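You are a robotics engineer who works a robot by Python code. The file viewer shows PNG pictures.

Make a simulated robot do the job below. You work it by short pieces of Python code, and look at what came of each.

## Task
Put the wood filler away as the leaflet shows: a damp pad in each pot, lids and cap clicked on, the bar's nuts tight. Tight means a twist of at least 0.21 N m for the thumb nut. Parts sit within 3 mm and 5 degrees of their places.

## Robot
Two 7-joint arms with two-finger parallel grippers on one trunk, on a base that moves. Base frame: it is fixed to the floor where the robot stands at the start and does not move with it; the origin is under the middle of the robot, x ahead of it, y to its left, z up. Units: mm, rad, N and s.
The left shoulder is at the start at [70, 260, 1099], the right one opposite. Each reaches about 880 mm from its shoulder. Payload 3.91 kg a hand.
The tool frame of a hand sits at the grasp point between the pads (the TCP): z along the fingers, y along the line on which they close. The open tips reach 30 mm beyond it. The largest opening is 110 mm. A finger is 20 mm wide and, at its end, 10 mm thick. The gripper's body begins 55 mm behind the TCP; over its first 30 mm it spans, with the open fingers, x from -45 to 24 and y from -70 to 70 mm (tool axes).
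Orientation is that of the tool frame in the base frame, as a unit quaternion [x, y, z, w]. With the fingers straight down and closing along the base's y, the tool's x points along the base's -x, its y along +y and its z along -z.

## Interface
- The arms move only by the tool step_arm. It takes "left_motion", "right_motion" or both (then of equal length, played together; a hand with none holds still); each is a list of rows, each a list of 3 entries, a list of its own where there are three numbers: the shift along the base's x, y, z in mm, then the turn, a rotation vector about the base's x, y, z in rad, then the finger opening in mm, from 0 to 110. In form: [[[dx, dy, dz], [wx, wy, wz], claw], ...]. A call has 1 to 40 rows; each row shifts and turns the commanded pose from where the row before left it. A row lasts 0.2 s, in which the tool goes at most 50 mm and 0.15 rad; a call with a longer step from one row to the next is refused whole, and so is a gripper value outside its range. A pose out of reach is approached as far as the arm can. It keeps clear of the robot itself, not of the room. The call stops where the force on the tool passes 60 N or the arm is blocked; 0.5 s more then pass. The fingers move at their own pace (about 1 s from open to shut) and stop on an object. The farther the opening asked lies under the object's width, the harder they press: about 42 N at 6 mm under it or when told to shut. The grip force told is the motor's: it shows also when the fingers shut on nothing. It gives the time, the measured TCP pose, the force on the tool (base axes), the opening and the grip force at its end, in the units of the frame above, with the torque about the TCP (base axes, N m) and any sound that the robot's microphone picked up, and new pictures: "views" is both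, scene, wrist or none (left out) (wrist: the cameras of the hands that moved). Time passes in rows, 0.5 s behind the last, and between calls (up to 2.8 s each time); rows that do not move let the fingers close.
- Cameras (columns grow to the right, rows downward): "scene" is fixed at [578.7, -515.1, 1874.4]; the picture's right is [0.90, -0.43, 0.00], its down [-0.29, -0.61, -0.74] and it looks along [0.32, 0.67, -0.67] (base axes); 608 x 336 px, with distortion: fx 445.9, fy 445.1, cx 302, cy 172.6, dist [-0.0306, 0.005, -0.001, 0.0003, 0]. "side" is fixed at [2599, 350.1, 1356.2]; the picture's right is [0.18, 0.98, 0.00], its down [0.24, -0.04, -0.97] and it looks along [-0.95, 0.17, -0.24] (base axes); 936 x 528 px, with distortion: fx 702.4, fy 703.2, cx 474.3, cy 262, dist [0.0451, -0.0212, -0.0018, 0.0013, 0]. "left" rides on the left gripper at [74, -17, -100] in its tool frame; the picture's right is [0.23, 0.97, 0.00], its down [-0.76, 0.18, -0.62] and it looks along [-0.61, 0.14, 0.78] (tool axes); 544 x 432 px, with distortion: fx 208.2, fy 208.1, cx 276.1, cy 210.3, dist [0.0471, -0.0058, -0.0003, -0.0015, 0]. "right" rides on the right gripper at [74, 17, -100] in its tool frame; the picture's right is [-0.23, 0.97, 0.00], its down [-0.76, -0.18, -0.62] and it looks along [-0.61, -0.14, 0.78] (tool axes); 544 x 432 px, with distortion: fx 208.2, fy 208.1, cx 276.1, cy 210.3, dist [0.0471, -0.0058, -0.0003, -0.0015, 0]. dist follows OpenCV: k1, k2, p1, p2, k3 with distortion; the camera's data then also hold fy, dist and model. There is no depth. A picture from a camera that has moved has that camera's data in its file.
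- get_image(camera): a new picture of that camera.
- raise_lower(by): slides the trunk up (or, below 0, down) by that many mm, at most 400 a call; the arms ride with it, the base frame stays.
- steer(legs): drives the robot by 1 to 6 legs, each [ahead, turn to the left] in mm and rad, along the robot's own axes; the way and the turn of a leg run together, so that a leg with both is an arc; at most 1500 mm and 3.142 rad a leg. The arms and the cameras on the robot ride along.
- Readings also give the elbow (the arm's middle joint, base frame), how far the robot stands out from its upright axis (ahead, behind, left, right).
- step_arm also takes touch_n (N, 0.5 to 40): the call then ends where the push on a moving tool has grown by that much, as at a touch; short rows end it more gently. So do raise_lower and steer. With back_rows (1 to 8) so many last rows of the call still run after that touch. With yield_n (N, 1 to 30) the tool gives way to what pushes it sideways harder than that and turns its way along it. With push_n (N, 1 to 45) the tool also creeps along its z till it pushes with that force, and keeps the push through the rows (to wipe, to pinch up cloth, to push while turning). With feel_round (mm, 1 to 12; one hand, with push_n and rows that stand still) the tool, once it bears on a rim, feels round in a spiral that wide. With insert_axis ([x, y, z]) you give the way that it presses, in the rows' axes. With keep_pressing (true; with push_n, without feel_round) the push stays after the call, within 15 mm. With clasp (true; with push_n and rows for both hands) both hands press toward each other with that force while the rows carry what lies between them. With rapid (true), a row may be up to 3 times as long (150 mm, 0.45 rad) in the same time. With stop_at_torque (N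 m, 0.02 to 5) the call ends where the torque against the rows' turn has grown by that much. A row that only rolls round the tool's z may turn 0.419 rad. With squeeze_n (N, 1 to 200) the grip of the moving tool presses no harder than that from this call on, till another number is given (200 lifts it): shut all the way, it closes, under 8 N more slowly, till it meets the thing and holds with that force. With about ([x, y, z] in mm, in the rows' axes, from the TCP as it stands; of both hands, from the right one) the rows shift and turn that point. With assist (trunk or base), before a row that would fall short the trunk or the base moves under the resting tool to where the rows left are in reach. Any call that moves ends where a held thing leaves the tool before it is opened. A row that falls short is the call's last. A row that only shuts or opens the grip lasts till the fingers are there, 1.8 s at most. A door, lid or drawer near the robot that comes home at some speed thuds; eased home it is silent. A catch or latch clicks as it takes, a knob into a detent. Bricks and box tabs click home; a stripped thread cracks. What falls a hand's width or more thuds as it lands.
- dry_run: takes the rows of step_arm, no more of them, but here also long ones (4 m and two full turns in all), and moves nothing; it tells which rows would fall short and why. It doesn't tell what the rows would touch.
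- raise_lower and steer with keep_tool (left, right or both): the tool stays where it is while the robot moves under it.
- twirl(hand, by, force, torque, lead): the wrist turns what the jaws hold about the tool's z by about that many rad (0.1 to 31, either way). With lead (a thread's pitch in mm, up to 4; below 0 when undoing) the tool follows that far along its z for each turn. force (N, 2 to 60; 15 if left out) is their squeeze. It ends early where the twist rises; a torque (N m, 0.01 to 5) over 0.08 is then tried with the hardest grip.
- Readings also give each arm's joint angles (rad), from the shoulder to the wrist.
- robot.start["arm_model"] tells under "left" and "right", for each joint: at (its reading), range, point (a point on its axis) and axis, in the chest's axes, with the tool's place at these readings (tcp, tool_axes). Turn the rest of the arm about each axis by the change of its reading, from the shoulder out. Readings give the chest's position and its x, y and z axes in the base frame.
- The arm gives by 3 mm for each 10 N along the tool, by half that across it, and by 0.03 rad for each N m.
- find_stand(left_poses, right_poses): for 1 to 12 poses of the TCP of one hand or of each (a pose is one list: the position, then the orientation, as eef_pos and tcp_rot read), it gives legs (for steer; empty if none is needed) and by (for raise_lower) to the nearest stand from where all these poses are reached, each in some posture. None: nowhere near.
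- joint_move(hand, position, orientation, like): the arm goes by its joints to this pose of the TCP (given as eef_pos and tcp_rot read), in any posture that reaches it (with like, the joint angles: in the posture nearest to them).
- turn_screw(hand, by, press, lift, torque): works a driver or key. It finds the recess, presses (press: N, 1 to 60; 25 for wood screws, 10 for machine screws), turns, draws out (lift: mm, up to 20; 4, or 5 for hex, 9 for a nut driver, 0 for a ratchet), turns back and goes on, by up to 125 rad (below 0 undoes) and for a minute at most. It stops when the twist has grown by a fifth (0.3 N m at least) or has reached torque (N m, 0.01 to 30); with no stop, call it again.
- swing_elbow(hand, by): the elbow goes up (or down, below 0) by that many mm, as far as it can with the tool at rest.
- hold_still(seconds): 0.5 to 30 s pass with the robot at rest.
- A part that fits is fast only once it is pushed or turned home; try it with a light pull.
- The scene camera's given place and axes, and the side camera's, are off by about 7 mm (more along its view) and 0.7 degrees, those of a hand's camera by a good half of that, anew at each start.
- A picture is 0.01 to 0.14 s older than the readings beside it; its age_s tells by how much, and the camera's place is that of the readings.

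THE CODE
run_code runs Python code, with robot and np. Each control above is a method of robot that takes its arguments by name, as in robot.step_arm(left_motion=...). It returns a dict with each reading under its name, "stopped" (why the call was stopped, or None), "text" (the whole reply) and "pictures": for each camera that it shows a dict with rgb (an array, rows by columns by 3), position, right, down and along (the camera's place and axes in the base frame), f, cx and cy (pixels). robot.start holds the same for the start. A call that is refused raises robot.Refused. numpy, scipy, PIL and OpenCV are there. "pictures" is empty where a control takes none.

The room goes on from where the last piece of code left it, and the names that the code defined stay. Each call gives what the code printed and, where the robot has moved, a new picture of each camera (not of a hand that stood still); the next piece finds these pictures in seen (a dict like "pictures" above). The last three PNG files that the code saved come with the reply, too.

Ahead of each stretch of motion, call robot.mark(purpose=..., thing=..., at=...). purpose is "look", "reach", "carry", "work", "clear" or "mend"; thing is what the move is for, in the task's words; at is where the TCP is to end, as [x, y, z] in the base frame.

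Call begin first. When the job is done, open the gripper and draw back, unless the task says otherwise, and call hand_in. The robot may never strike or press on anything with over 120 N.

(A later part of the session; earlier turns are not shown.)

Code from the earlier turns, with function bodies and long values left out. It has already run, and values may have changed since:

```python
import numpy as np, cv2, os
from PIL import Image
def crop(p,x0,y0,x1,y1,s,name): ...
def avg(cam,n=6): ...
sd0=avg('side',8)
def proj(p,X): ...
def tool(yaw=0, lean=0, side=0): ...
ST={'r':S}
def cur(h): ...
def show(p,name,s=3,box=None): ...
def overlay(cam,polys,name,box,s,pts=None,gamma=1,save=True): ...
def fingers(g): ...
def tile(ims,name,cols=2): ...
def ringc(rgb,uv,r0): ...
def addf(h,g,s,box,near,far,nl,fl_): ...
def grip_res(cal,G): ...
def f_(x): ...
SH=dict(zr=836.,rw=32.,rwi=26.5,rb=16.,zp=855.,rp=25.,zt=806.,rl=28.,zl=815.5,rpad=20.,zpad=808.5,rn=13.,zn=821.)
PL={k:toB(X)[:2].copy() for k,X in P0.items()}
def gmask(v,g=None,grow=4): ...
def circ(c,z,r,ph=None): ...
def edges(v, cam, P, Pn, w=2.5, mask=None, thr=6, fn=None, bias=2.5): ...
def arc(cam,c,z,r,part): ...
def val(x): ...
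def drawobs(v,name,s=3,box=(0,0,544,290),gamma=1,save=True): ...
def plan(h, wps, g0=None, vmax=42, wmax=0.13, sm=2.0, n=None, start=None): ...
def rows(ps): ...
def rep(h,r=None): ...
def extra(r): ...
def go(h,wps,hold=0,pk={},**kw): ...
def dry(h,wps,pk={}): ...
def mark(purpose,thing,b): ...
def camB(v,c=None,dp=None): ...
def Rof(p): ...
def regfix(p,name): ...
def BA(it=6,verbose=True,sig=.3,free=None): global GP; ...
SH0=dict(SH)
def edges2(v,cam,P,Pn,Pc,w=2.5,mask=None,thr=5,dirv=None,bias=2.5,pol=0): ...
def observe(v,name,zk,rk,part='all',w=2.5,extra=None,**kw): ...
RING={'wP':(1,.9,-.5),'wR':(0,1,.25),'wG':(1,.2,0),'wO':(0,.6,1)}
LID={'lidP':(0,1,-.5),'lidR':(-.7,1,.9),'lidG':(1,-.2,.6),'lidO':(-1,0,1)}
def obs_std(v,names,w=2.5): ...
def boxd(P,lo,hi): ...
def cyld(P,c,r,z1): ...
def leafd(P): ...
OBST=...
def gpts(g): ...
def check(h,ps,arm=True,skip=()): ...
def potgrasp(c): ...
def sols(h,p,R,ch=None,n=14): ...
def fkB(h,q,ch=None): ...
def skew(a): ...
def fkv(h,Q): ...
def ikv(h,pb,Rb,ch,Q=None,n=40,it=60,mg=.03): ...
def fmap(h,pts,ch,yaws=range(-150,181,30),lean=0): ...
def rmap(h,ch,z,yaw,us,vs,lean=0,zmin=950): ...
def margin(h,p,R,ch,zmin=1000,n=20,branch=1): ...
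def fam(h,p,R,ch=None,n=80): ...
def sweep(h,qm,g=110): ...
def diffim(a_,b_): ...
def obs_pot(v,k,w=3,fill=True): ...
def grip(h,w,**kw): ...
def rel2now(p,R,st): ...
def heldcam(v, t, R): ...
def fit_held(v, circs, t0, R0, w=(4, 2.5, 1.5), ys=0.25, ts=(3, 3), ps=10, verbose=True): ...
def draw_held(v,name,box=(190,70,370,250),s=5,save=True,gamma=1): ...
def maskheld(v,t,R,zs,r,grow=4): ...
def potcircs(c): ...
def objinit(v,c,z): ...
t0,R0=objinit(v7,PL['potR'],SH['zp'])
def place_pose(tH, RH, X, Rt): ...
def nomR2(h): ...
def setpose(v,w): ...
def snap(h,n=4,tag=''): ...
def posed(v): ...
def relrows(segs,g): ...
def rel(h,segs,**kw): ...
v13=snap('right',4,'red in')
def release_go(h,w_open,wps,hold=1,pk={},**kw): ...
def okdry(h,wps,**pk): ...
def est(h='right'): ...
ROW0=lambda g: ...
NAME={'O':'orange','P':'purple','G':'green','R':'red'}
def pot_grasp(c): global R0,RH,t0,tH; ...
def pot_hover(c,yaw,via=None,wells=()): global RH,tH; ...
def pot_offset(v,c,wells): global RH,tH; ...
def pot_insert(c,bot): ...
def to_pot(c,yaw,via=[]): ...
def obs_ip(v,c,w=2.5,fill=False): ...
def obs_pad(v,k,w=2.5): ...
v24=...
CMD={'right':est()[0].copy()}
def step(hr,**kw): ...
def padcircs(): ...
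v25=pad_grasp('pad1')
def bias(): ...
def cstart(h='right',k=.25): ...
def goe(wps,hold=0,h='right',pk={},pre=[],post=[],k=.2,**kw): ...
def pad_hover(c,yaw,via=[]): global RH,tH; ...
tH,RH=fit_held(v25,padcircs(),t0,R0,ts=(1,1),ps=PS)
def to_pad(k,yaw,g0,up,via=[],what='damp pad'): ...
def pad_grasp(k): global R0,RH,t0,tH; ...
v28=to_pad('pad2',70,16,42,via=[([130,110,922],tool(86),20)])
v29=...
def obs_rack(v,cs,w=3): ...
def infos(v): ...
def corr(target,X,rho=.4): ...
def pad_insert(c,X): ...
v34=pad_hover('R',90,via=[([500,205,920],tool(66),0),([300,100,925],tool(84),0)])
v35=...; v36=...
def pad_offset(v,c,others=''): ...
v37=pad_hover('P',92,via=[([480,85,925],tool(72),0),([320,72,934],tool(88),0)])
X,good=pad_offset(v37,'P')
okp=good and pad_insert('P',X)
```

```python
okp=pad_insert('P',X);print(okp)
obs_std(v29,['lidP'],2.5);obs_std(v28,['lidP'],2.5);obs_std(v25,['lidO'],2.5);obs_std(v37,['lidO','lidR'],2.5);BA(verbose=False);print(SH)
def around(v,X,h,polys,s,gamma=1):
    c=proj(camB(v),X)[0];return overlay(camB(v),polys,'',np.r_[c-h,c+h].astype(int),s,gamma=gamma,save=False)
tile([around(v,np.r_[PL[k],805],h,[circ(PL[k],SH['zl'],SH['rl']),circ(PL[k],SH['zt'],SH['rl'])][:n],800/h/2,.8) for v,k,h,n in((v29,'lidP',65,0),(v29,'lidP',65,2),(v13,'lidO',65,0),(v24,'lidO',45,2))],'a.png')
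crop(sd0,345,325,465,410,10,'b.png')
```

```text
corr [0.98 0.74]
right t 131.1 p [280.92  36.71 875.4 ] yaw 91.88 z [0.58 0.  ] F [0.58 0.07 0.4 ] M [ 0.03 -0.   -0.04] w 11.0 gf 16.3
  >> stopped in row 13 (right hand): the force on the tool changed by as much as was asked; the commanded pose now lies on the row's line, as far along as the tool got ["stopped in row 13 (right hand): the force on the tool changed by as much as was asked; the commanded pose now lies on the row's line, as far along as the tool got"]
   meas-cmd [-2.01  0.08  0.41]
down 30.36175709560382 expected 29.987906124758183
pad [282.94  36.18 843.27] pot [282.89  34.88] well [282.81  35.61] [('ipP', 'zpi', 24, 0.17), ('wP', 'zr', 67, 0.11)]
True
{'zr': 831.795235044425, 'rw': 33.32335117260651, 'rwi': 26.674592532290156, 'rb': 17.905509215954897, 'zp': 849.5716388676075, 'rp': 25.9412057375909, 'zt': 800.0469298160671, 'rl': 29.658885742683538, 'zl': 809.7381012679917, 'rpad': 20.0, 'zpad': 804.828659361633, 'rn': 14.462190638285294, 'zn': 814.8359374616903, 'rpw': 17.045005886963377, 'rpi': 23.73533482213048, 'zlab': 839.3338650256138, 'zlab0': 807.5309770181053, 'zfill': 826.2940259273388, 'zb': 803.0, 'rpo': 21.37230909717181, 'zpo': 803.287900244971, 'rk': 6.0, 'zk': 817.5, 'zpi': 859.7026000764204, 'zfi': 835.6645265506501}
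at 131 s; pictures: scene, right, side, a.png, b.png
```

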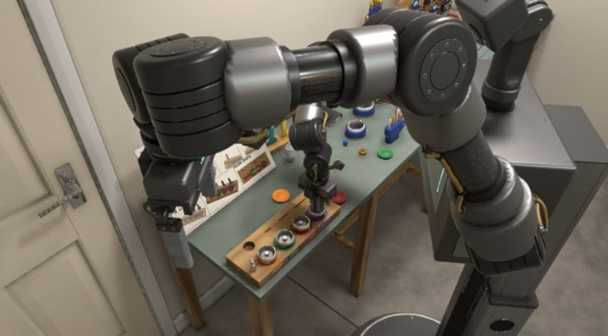

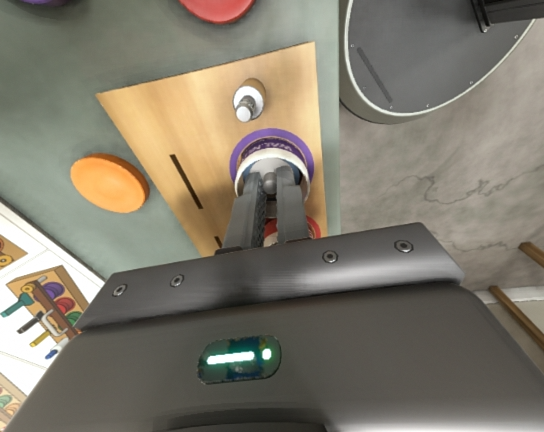

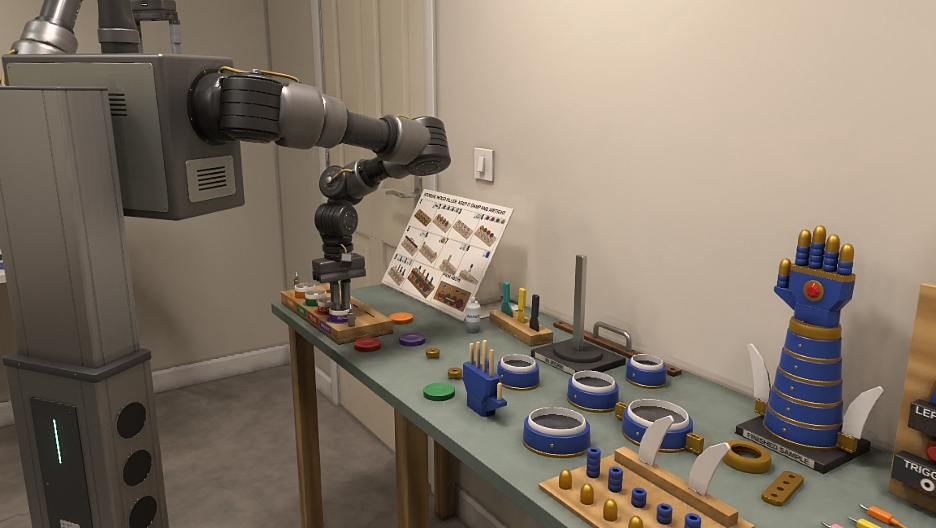

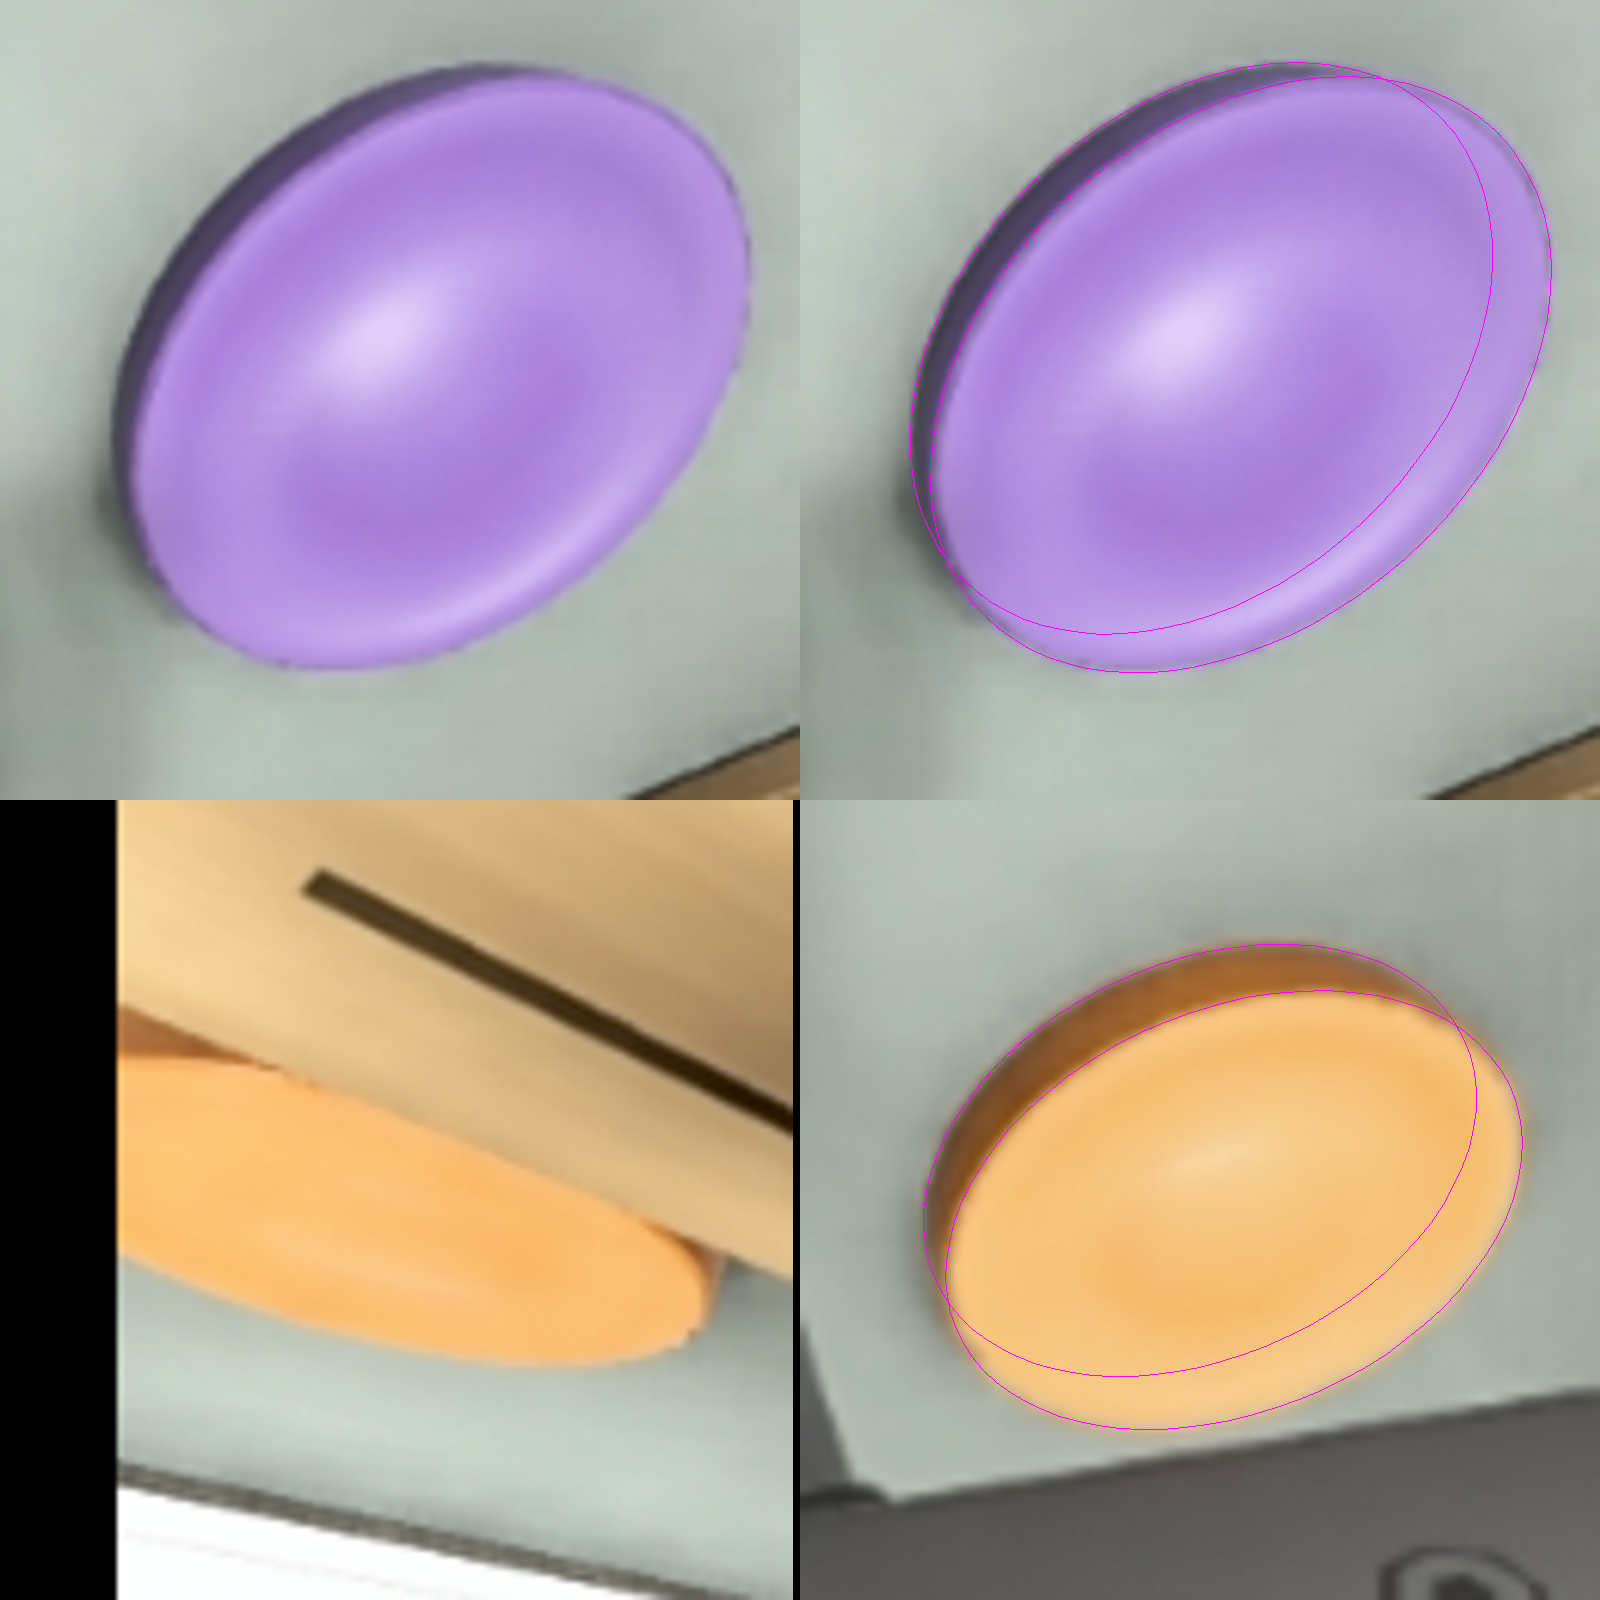

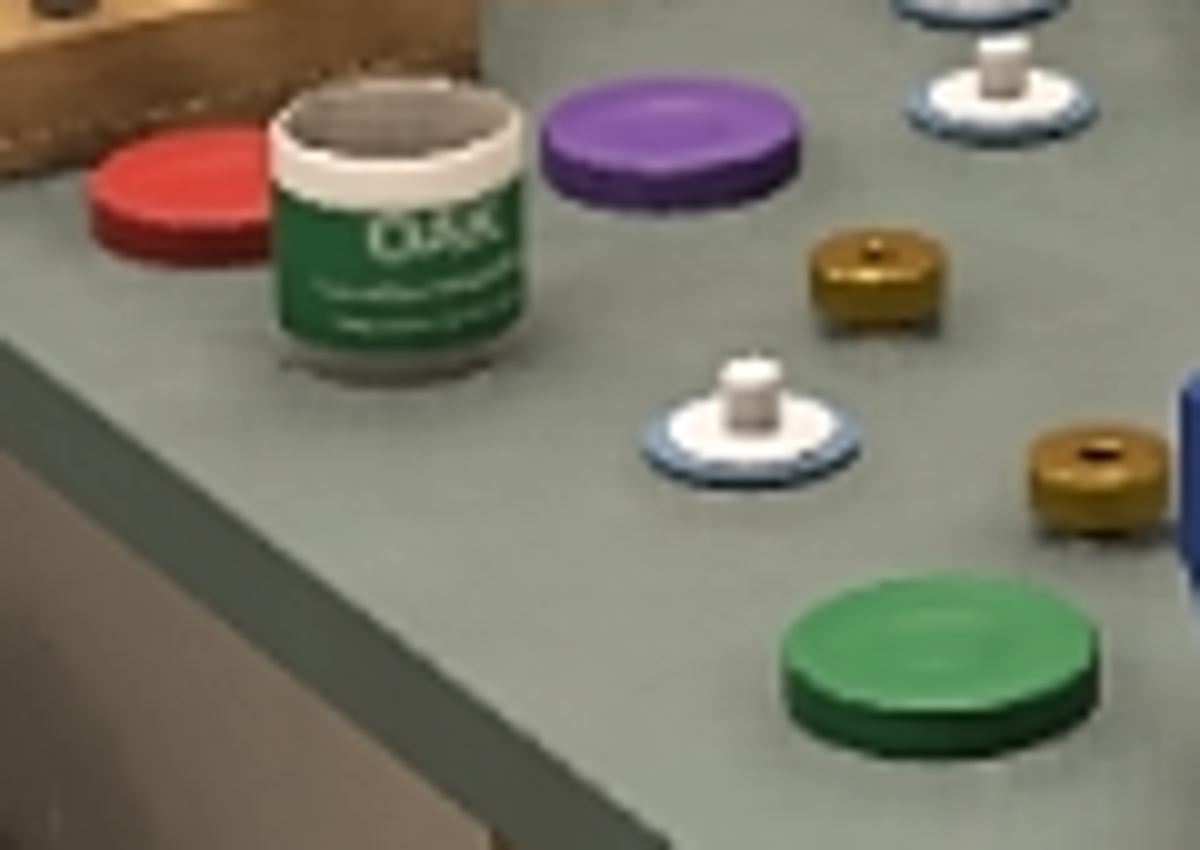

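```python
LT={'lidP':(1,.9,1.2),'lidR':(1,.4,.4),'lidG':(.5,1,.6),'lidO':(1,.7,.35)}
def obs_lid(v,k,w=2.5):
    observe(v,k,'zl','rl','far',w=w,dirv=LID[k]);observe(v,k,'zl','rlt','near',w=w,dirv=-np.array(LT[k]),thr=10)
    observe(v,k,'zt','rl','near',w=w,dirv=np.array(LID[k])+.5)
SH['rlt']=29.2;SH0['rlt']=29.2
def to_lid(k,yaw,g0,up,via=[],what='damp pad',opened=False):
    p=cur('right')[0]
    w=[(p+[0,0,up],None,g0,22)]+via+[(np.r_[PL[k],890],tool(yaw),76),(np.r_[PL[k],862],tool(yaw),76,16)]
    check('right',plan('right',w,g0=g0),skip=('pots','table'))
    if not okdry('right',w,g0=g0): return
    mark('clear',what,p+[0,0,up])
    if not opened: grip('right',g0)
    mark('reach',NAME[k[3]]+' lid',np.r_[PL[k],832]);goe(w,hold=1,k=0)
    v=snap('right',4,'hover '+k);old=PL[k].copy()
    for i in range(2):
        obs_lid(v,k,3.5 if i==0 else 2);BA(verbose=False)
    print(k,old,PL[k],v['dp'],SH['zl'],SH['zt'],SH['rl'],SH['rlt'],infos(v))
    drawobs(v,'b.png',5,(180,70,370,240))
    v['ok']=len(infos(v))==3 and all(n>15 and s_<.5 for *_,n,s_ in infos(v))
    return v
v38=to_lid('lidP',75,16,42,via=[([330,85,925],tool(86),40)])
```

```text
{'studs': (10, 'hand', 5)} ikerr 0.0 q [ 1.35  0.98 -2.02  1.91 -1.   -0.32  1.74]
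elbow [ 625.96  156.02 1254.22] j5 [ 430.42  165.46 1125.7 ] j6 [ 428.13  141.38 1052.  ] reach 439.98252462348705
right t 131.6 p [280.69  36.93 875.3 ] yaw 91.88 z [0.58 0.  ] F [ 0.01 -0.22  0.  ] M [ 0.03 -0.    0.02] w 15.8 gf 0.0
   meas-cmd [-2.25  0.29  0.31]
right t 134.4 p [429.01 138.48 863.5 ] yaw 74.83 z [ 0.32 -0.12] F [ 0.31 -0.03  0.5 ] M [0.   0.   0.01] w 75.7 gf 0.0
   meas-cmd [ 0.95 -3.66  1.87]
lidP [428.1  141.38] [428.1  141.37] [ 0.07  0.1  -0.06 -0.04 -0.09 -0.  ] 809.7343721241696 800.0707594604423 29.66482813765675 29.47356975480661 [('lidP', 'zl', 63, 0.69), ('lidP', 'zl', 36, 0.37), ('lidP', 'zt', 35, 0.11)]
at 134 s; pictures: scene, right, side, b.png
```

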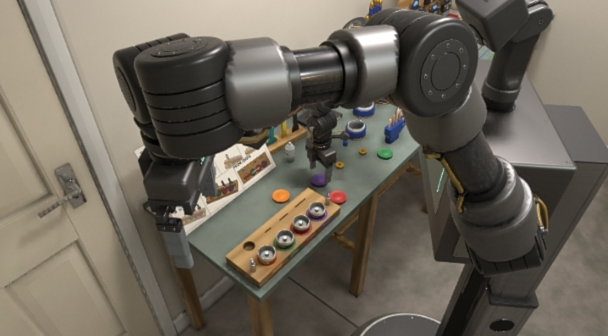

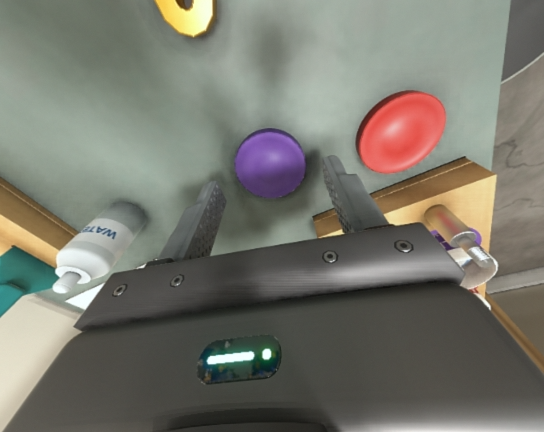

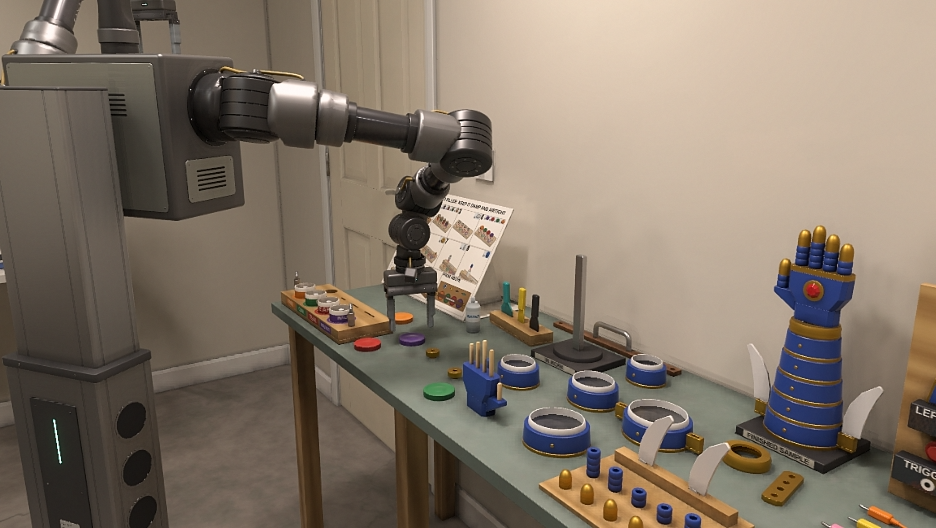

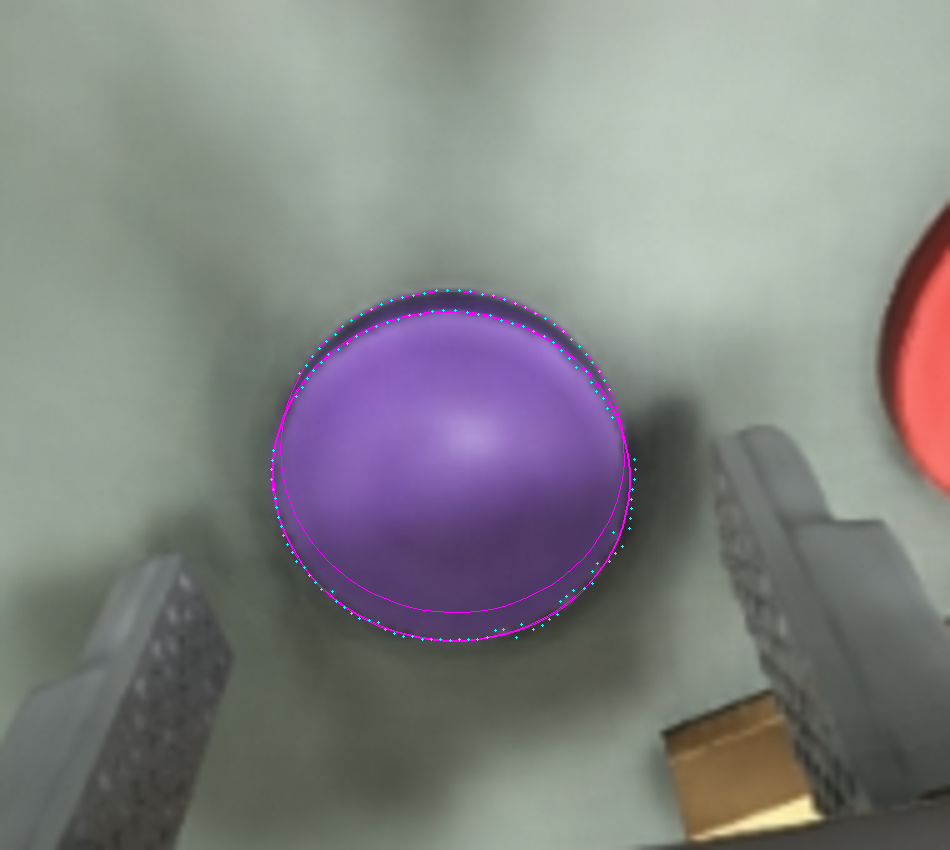

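```python
LID.update(lidP=(-.35,1,-.75),lidR=(-1,.6,.5),lidG=(.7,-.6,.3),lidO=(-.8,0,.8))
def obs_lid(v,k,w=2.5):
    observe(v,k,'zl','rl','far',w=w,dirv=LID[k],thr=4);observe(v,k,'zl','rlt','near',w=w,dirv=-np.array(LT[k]),thr=10)
    observe(v,k,'zt','rl','near',w=w,dirv=np.array(LID[k])+.35)
obs_lid(v38,'lidP',2);obs_lid(v38,'lidR',2);BA(verbose=False);print(infos(v38),PL['lidP'],PL['lidR'],est()[0]-CMD['right'],bias())
def lidcircs(k):
    return [(0,SH['rl'],'far',LID[k]),(0,SH['rlt'],'near',-np.array(LT[k])),(SH['zt']-SH['zl'],SH['rl'],'near',np.array(LID[k])+.35)]
def lid_grasp(k):
    global tH,RH,t0,R0
    R=est()[1];R=tool(np.degrees(np.arctan2(-R[1,1],-R[0,1])))
    goe([(np.r_[PL[k],838],R,72,15),(np.r_[PL[k],832.3],R,70,5)],hold=1,post=[ROW0(0)],squeeze_n=40,k=.4)
    v=snap('right',4,'held '+k);t0,R0=objinit(v,PL[k],SH['zl'])
    tH,RH=fit_held(v,lidcircs(k),t0,R0,ts=(.7,.7),ps=np.array([10,10,.7]));print('expected',t0);draw_held(v,'c.png',(205,115,335,230),7);return v
v39=lid_grasp('lidP')
```

```text
[('lidP', 'zl', 63, 0.19), ('lidP', 'zl', 36, 0.37), ('lidP', 'zt', 35, 0.12), ('lidR', 'zl', 66, 0.09), ('lidR', 'zl', 44, 0.37), ('lidR', 'zt', 44, 0.09)] [428.05 141.45] [402.94  43.31] [ 0.86 -2.21  1.79] [ 0.11 -0.88  0.44]
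right t 136.8 p [428.4  141.27 832.4 ] yaw 74.95 z [-0.36  0.01] F [-0.07 -0.41  0.4 ] M [-0.01 -0.01 -0.06] w 57.7 gf 42.0
   meas-cmd [ 0.75 -1.59  1.08]
held t [-0.83 -0.13 23.95] up [ 0.01  0.   -1.  ] dx [-0.72 -0.06  0.64  0.13  0.65] +- [0.13 0.08 0.3  0.36 0.34] rms 0.46
expected [-0.11 -0.07 23.31]
at 137 s; pictures: scene, right, side, c.png
```

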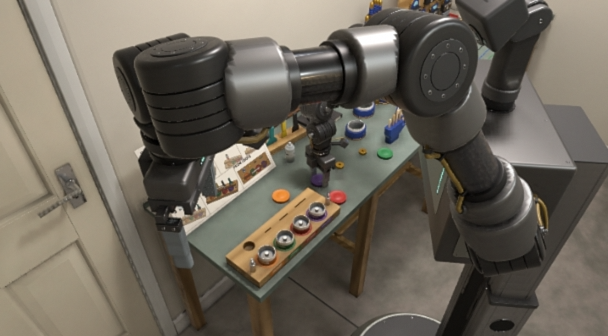

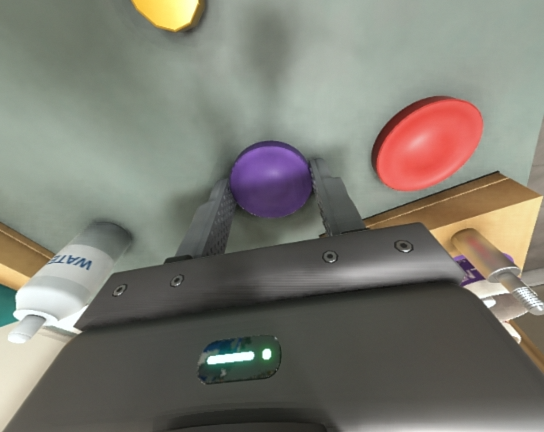

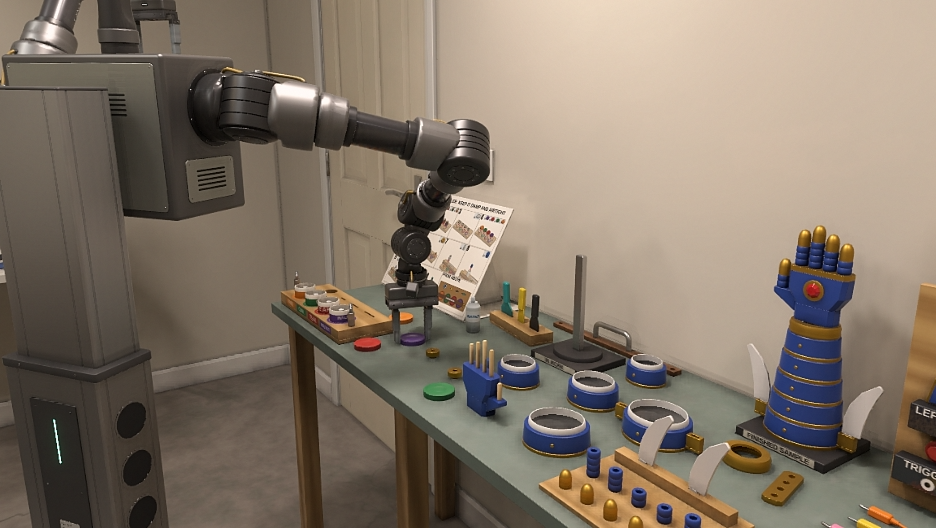

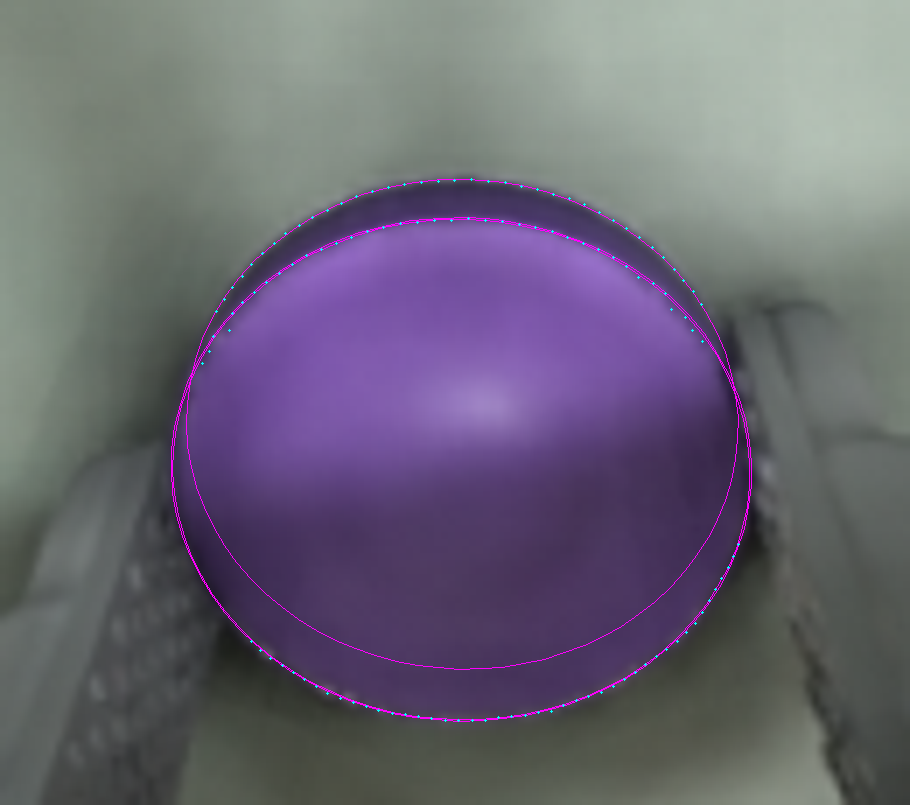

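```python
HL=9.7
def clear_ok(h,w,lim=8,g0=None,held=None,skip=()):
    ps=plan(h,w,g0=g0);best={}
    for i,(p,R,g) in enumerate(ps):
        L=gpts(g if g>0 else ST['r'][h+'_grip_width'])
        if held is not None: L=np.vstack([L,held])
        P=p+L@R.T
        for k,fn in OBST.items():
            if k in skip: continue
            d=fn(P).min()
            if d<best.get(k,(1e9,))[0]: best[k]=(round(float(d)),i)
    print('clear',{k:v for k,v in best.items() if v[0]<45})
    return min(v[0] for v in best.values())>=lim and okdry(h,w,g0=g0)
def heldpts(zs,r): return np.vstack([circ((0,0),z,r,np.arange(24)*np.pi/12) for z in zs])@RH.T+tH
def lid_hover(c,yaw,via=[]):
    pt,Rt=place_pose(tH,RH,np.r_[PL['ip'+c],SH['zpi']+HL+5],tool(yaw));p=cur('right')[0]
    w=[([p[0],p[1],885],None,0,28)]+via+[([pt[0],pt[1],922],Rt,0,36),(pt,Rt,0,8)]
    if not clear_ok('right',w,held=heldpts((0,-HL),29.6),skip=('table','pots')): return
    mark('carry',NAME[c]+' lid',pt-[0,0,12])
    goe(w,hold=1)
    return snap('right',4,'lid over '+c)
def lid_offset(v,c,open_=''):
    global tH,RH
    k='lid'+c;t1,R1=fit_held(v,lidcircs(k)[:2],tH,RH,w=(1.5,1.2),ts=(.3,.3),ps=np.array([.4,.4,.3]))
    maskheld(v,tH,RH,(0,-HL),29.8,grow=2)
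    for i in range(2):
        cam=camB(v);m=np.zeros((432,544),np.uint8)
        for o in 'OGRP':
            P=np.vstack([circ(PL['ip'+o],SH['zr'],27.5),circ(PL['ip'+o],SH['zpi']+3,27 if o in open_+c else 30.5),circ(PL['ip'+o],SH['zpi']-8,27 if o in open_+c else 30.5)]);cc=(P-cam['position'])@Rof(cam)
            if cc[:,2].min()>15 and (np.hypot(cc[:,0],cc[:,1])/cc[:,2]).max()<2.3: cv2.fillConvexPoly(m,cv2.convexHull(np.round(proj(cam,P)).astype(np.int32)),1)
        m=cv2.dilate(m,np.ones((3,3),np.uint8))
        for o in {'P':'P','R':'RP','G':'GR','O':'G'}[c]: observe(v,'w'+o,'zr','rw',w=3.5 if i==0 else 2,dirv=RING['w'+o],extra=m)
        if c=='O': obs_std(v,['wB'],3.5 if i==0 else 2)
        for o in open_: obs_ip(v,o,3 if i==0 else 2)
        BA(verbose=False)
    p,R=posed(v);X=p+R@tH;print('lid',X,'up',np.degrees(R@RH[:,2])[:2],'pot',PL['ip'+c],v['dp'],infos(v))
    tile([drawobs(v,'',3.2,(150,0,400,260),save=False),overlay(heldcam(v,tH,RH),[circ((0,0),z,r) for z,r,_,_ in lidcircs(k)],'',(210,110,330,230),7,save=False)],'a.png')
    return X
tH,RH=fit_held(v39,lidcircs('lidP'),t0,R0,ts=(.25,.25),ps=np.array([10,10,.6]))
v40=lid_hover('P',90,via=[([335,115,925],tool(84),0)])
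if v40 is not None: X=lid_offset(v40,'P')
```

```text
held t [-0.76 -0.12 23.79] up [ 0.  0. -1.] dx [-0.65 -0.04  0.48  0.06  0.43] +- [0.13 0.08 0.3  0.23 0.33] rms 0.49
clear {'studs': (10, 8)}
right t 139.7 p [283.13  35.29 898.7 ] yaw 90.24 z [-0.16 -0.2 ] F [-0.8  0.9  0.3] M [-0.01  0.02 -0.02] w 57.7 gf 41.9
   meas-cmd [-0.24 -0.73  1.18]
held t [-0.86 -0.26 23.91] up [ 0.    0.01 -1.  ] dx [-0.1  -0.14  0.12  0.17  0.13] +- [0.15 0.11 0.27 0.32 0.27] rms 0.72
lid [282.19  35.02 875.33] up [0.33 0.08] pot [282.85  34.79] [-0.03 -0.12  0.04 -0.04 -0.    0.  ] [('wP', 'zr', 54, 0.08)]
at 140 s; pictures: scene, right, side, a.png
```

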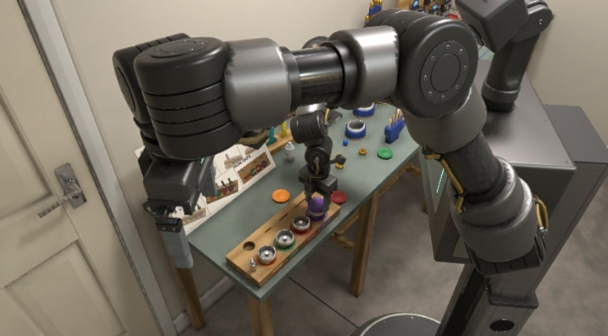

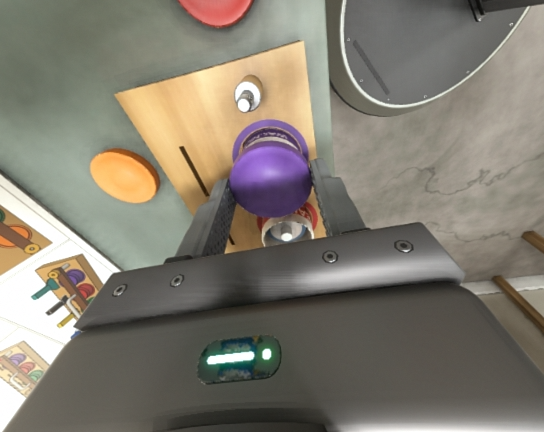

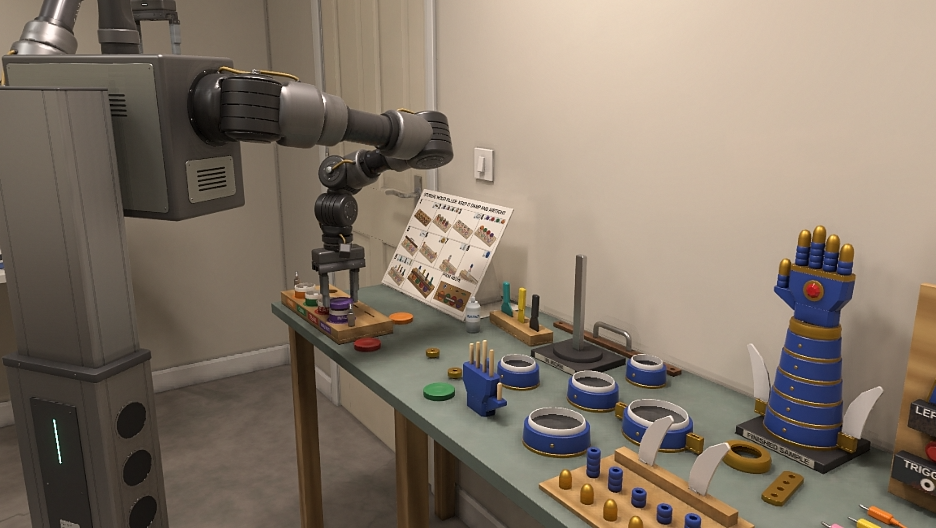

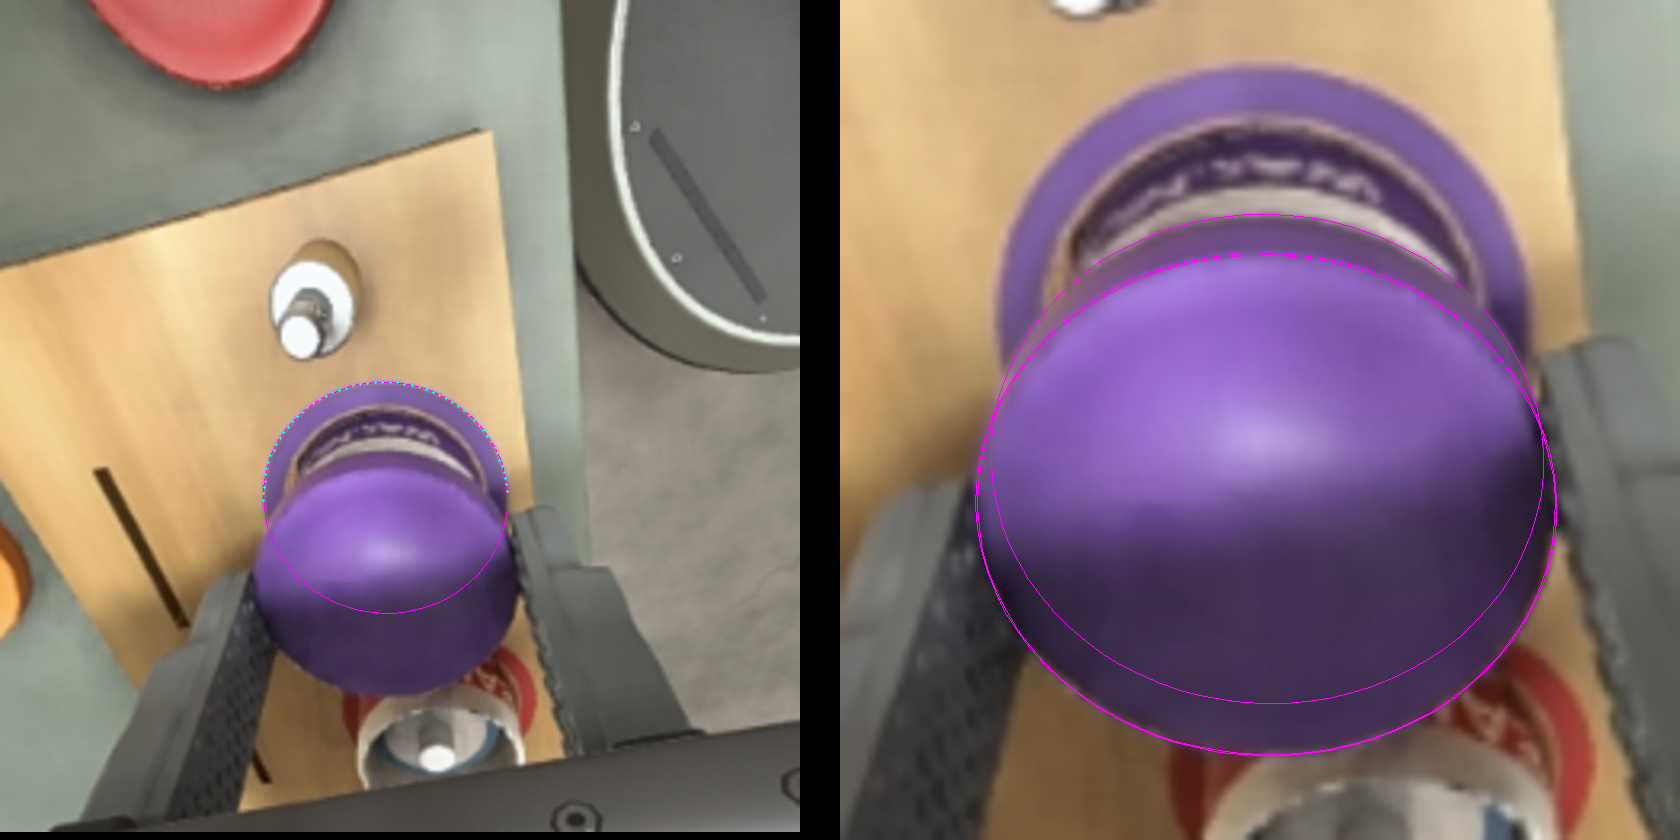

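```python
e=corr(PL['ipP'],X,rho=.6);z0=est()[0][2];print(e)
r=rel('right',[([e[0],e[1],-3],2),([0,0,-13.5],9)],touch_n=5);d=z0-cur('right')[0][2];print('down',d,'lid top',X[2]-d)
v41=snap('right',3,'lid touch');show(v41,'a.png',7,(205,115,335,230))
```

```text
[ 0.57 -0.21]
right t 142.6 p [283.67  35.27 885.1 ] yaw 90.35 z [-0.05 -0.22] F [-0.03  0.67 -1.6 ] M [ 0.04  0.   -0.01] w 57.7 gf 42.6
  >> stopped in row 11 (right hand): the force on the tool changed by as much as was asked; the commanded pose now lies on the row's line, as far along as the tool got ['heard: snap', "stopped in row 11 (right hand): the force on the tool changed by as much as was asked; the commanded pose now lies on the row's line, as far along as the tool got"]
   meas-cmd [-0.27 -0.54  0.64]
down 14.01394060741302 lid top 861.3174073529404
at 143 s; pictures: scene, right, side, a.png
```

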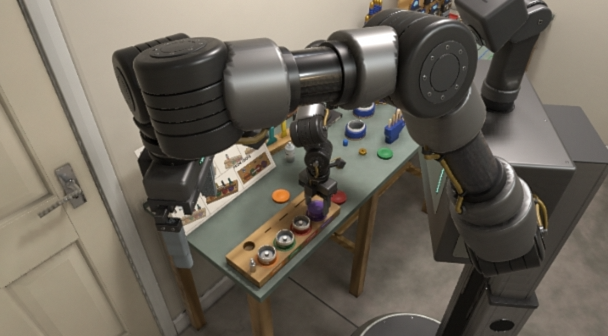

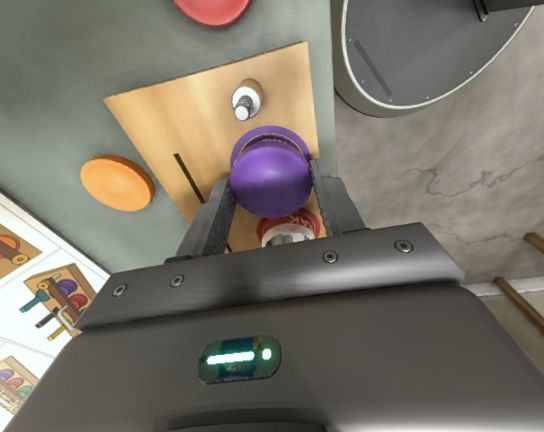

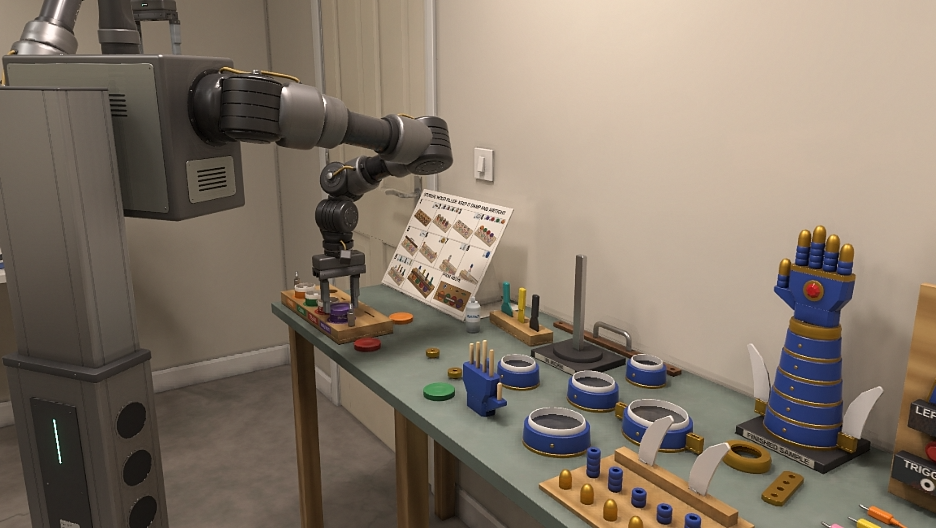

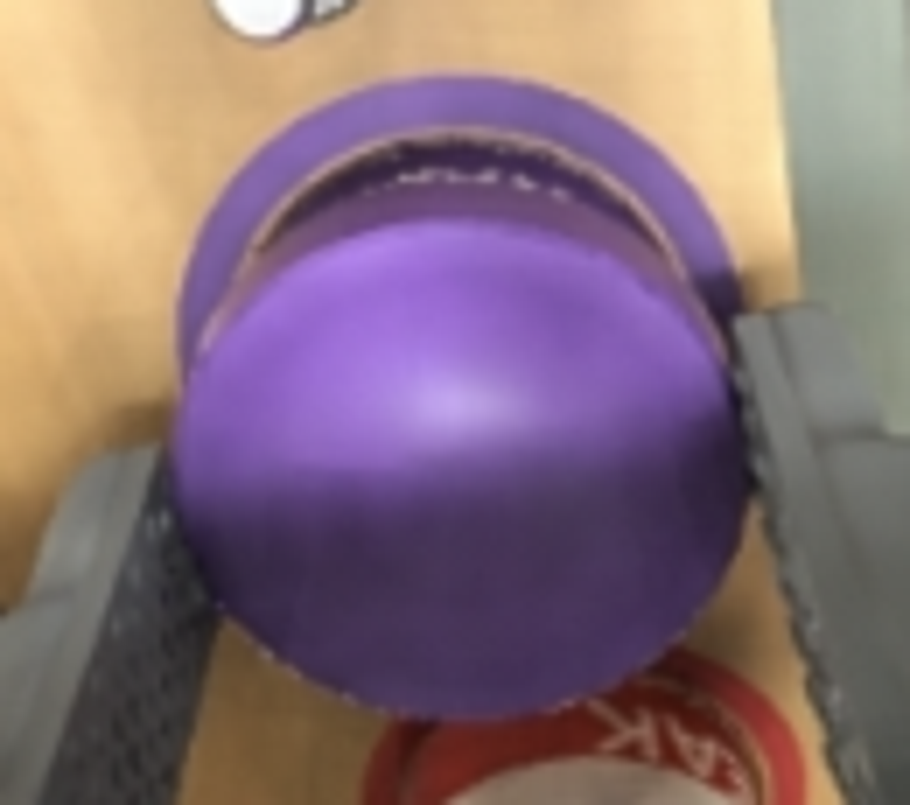

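```python
mark('work','purple lid',cur('right')[0])
zs=cur('right')[0][2]
r=rel('right',[([0,0,-6],3),([0,0,0],2)]);print('pressed',zs-cur('right')[0][2])
r=rel('right',[([0,0,10],3),([0,0,0],2)]);print('pulled',cur('right')[0][2]-zs)
v42=snap('right',4,'lid pull')
sdl=avg('side',4)
tile([Image.fromarray(x['rgb']).crop((205,115,335,230)).resize((780,690),Image.BICUBIC) for x in (v41,v42)],'a.png');crop(sdl,290,280,380,345,10,'b.png')
```

```text
right t 143.7 p [284.13  35.07 884.3 ] yaw 90.24 z [-0.25 -0.06] F [ 2.57 -0.38 16.2 ] M [ 0.03 -0.09  0.  ] w 57.7 gf 42.2
   meas-cmd [ 0.18 -0.74  5.84]
pressed 0.8000000000000682
right t 144.8 p [285.53  35.76 887.7 ] yaw 90.35 z [-0.05 -0.22] F [-0.12  0.71 -1.5 ] M [-0.   -0.01  0.  ] w 57.7 gf 42.2
   meas-cmd [ 1.59 -0.05 -0.76]
pulled 2.6000000000000227
at 145 s; pictures: scene, right, side, a.png, b.png
```

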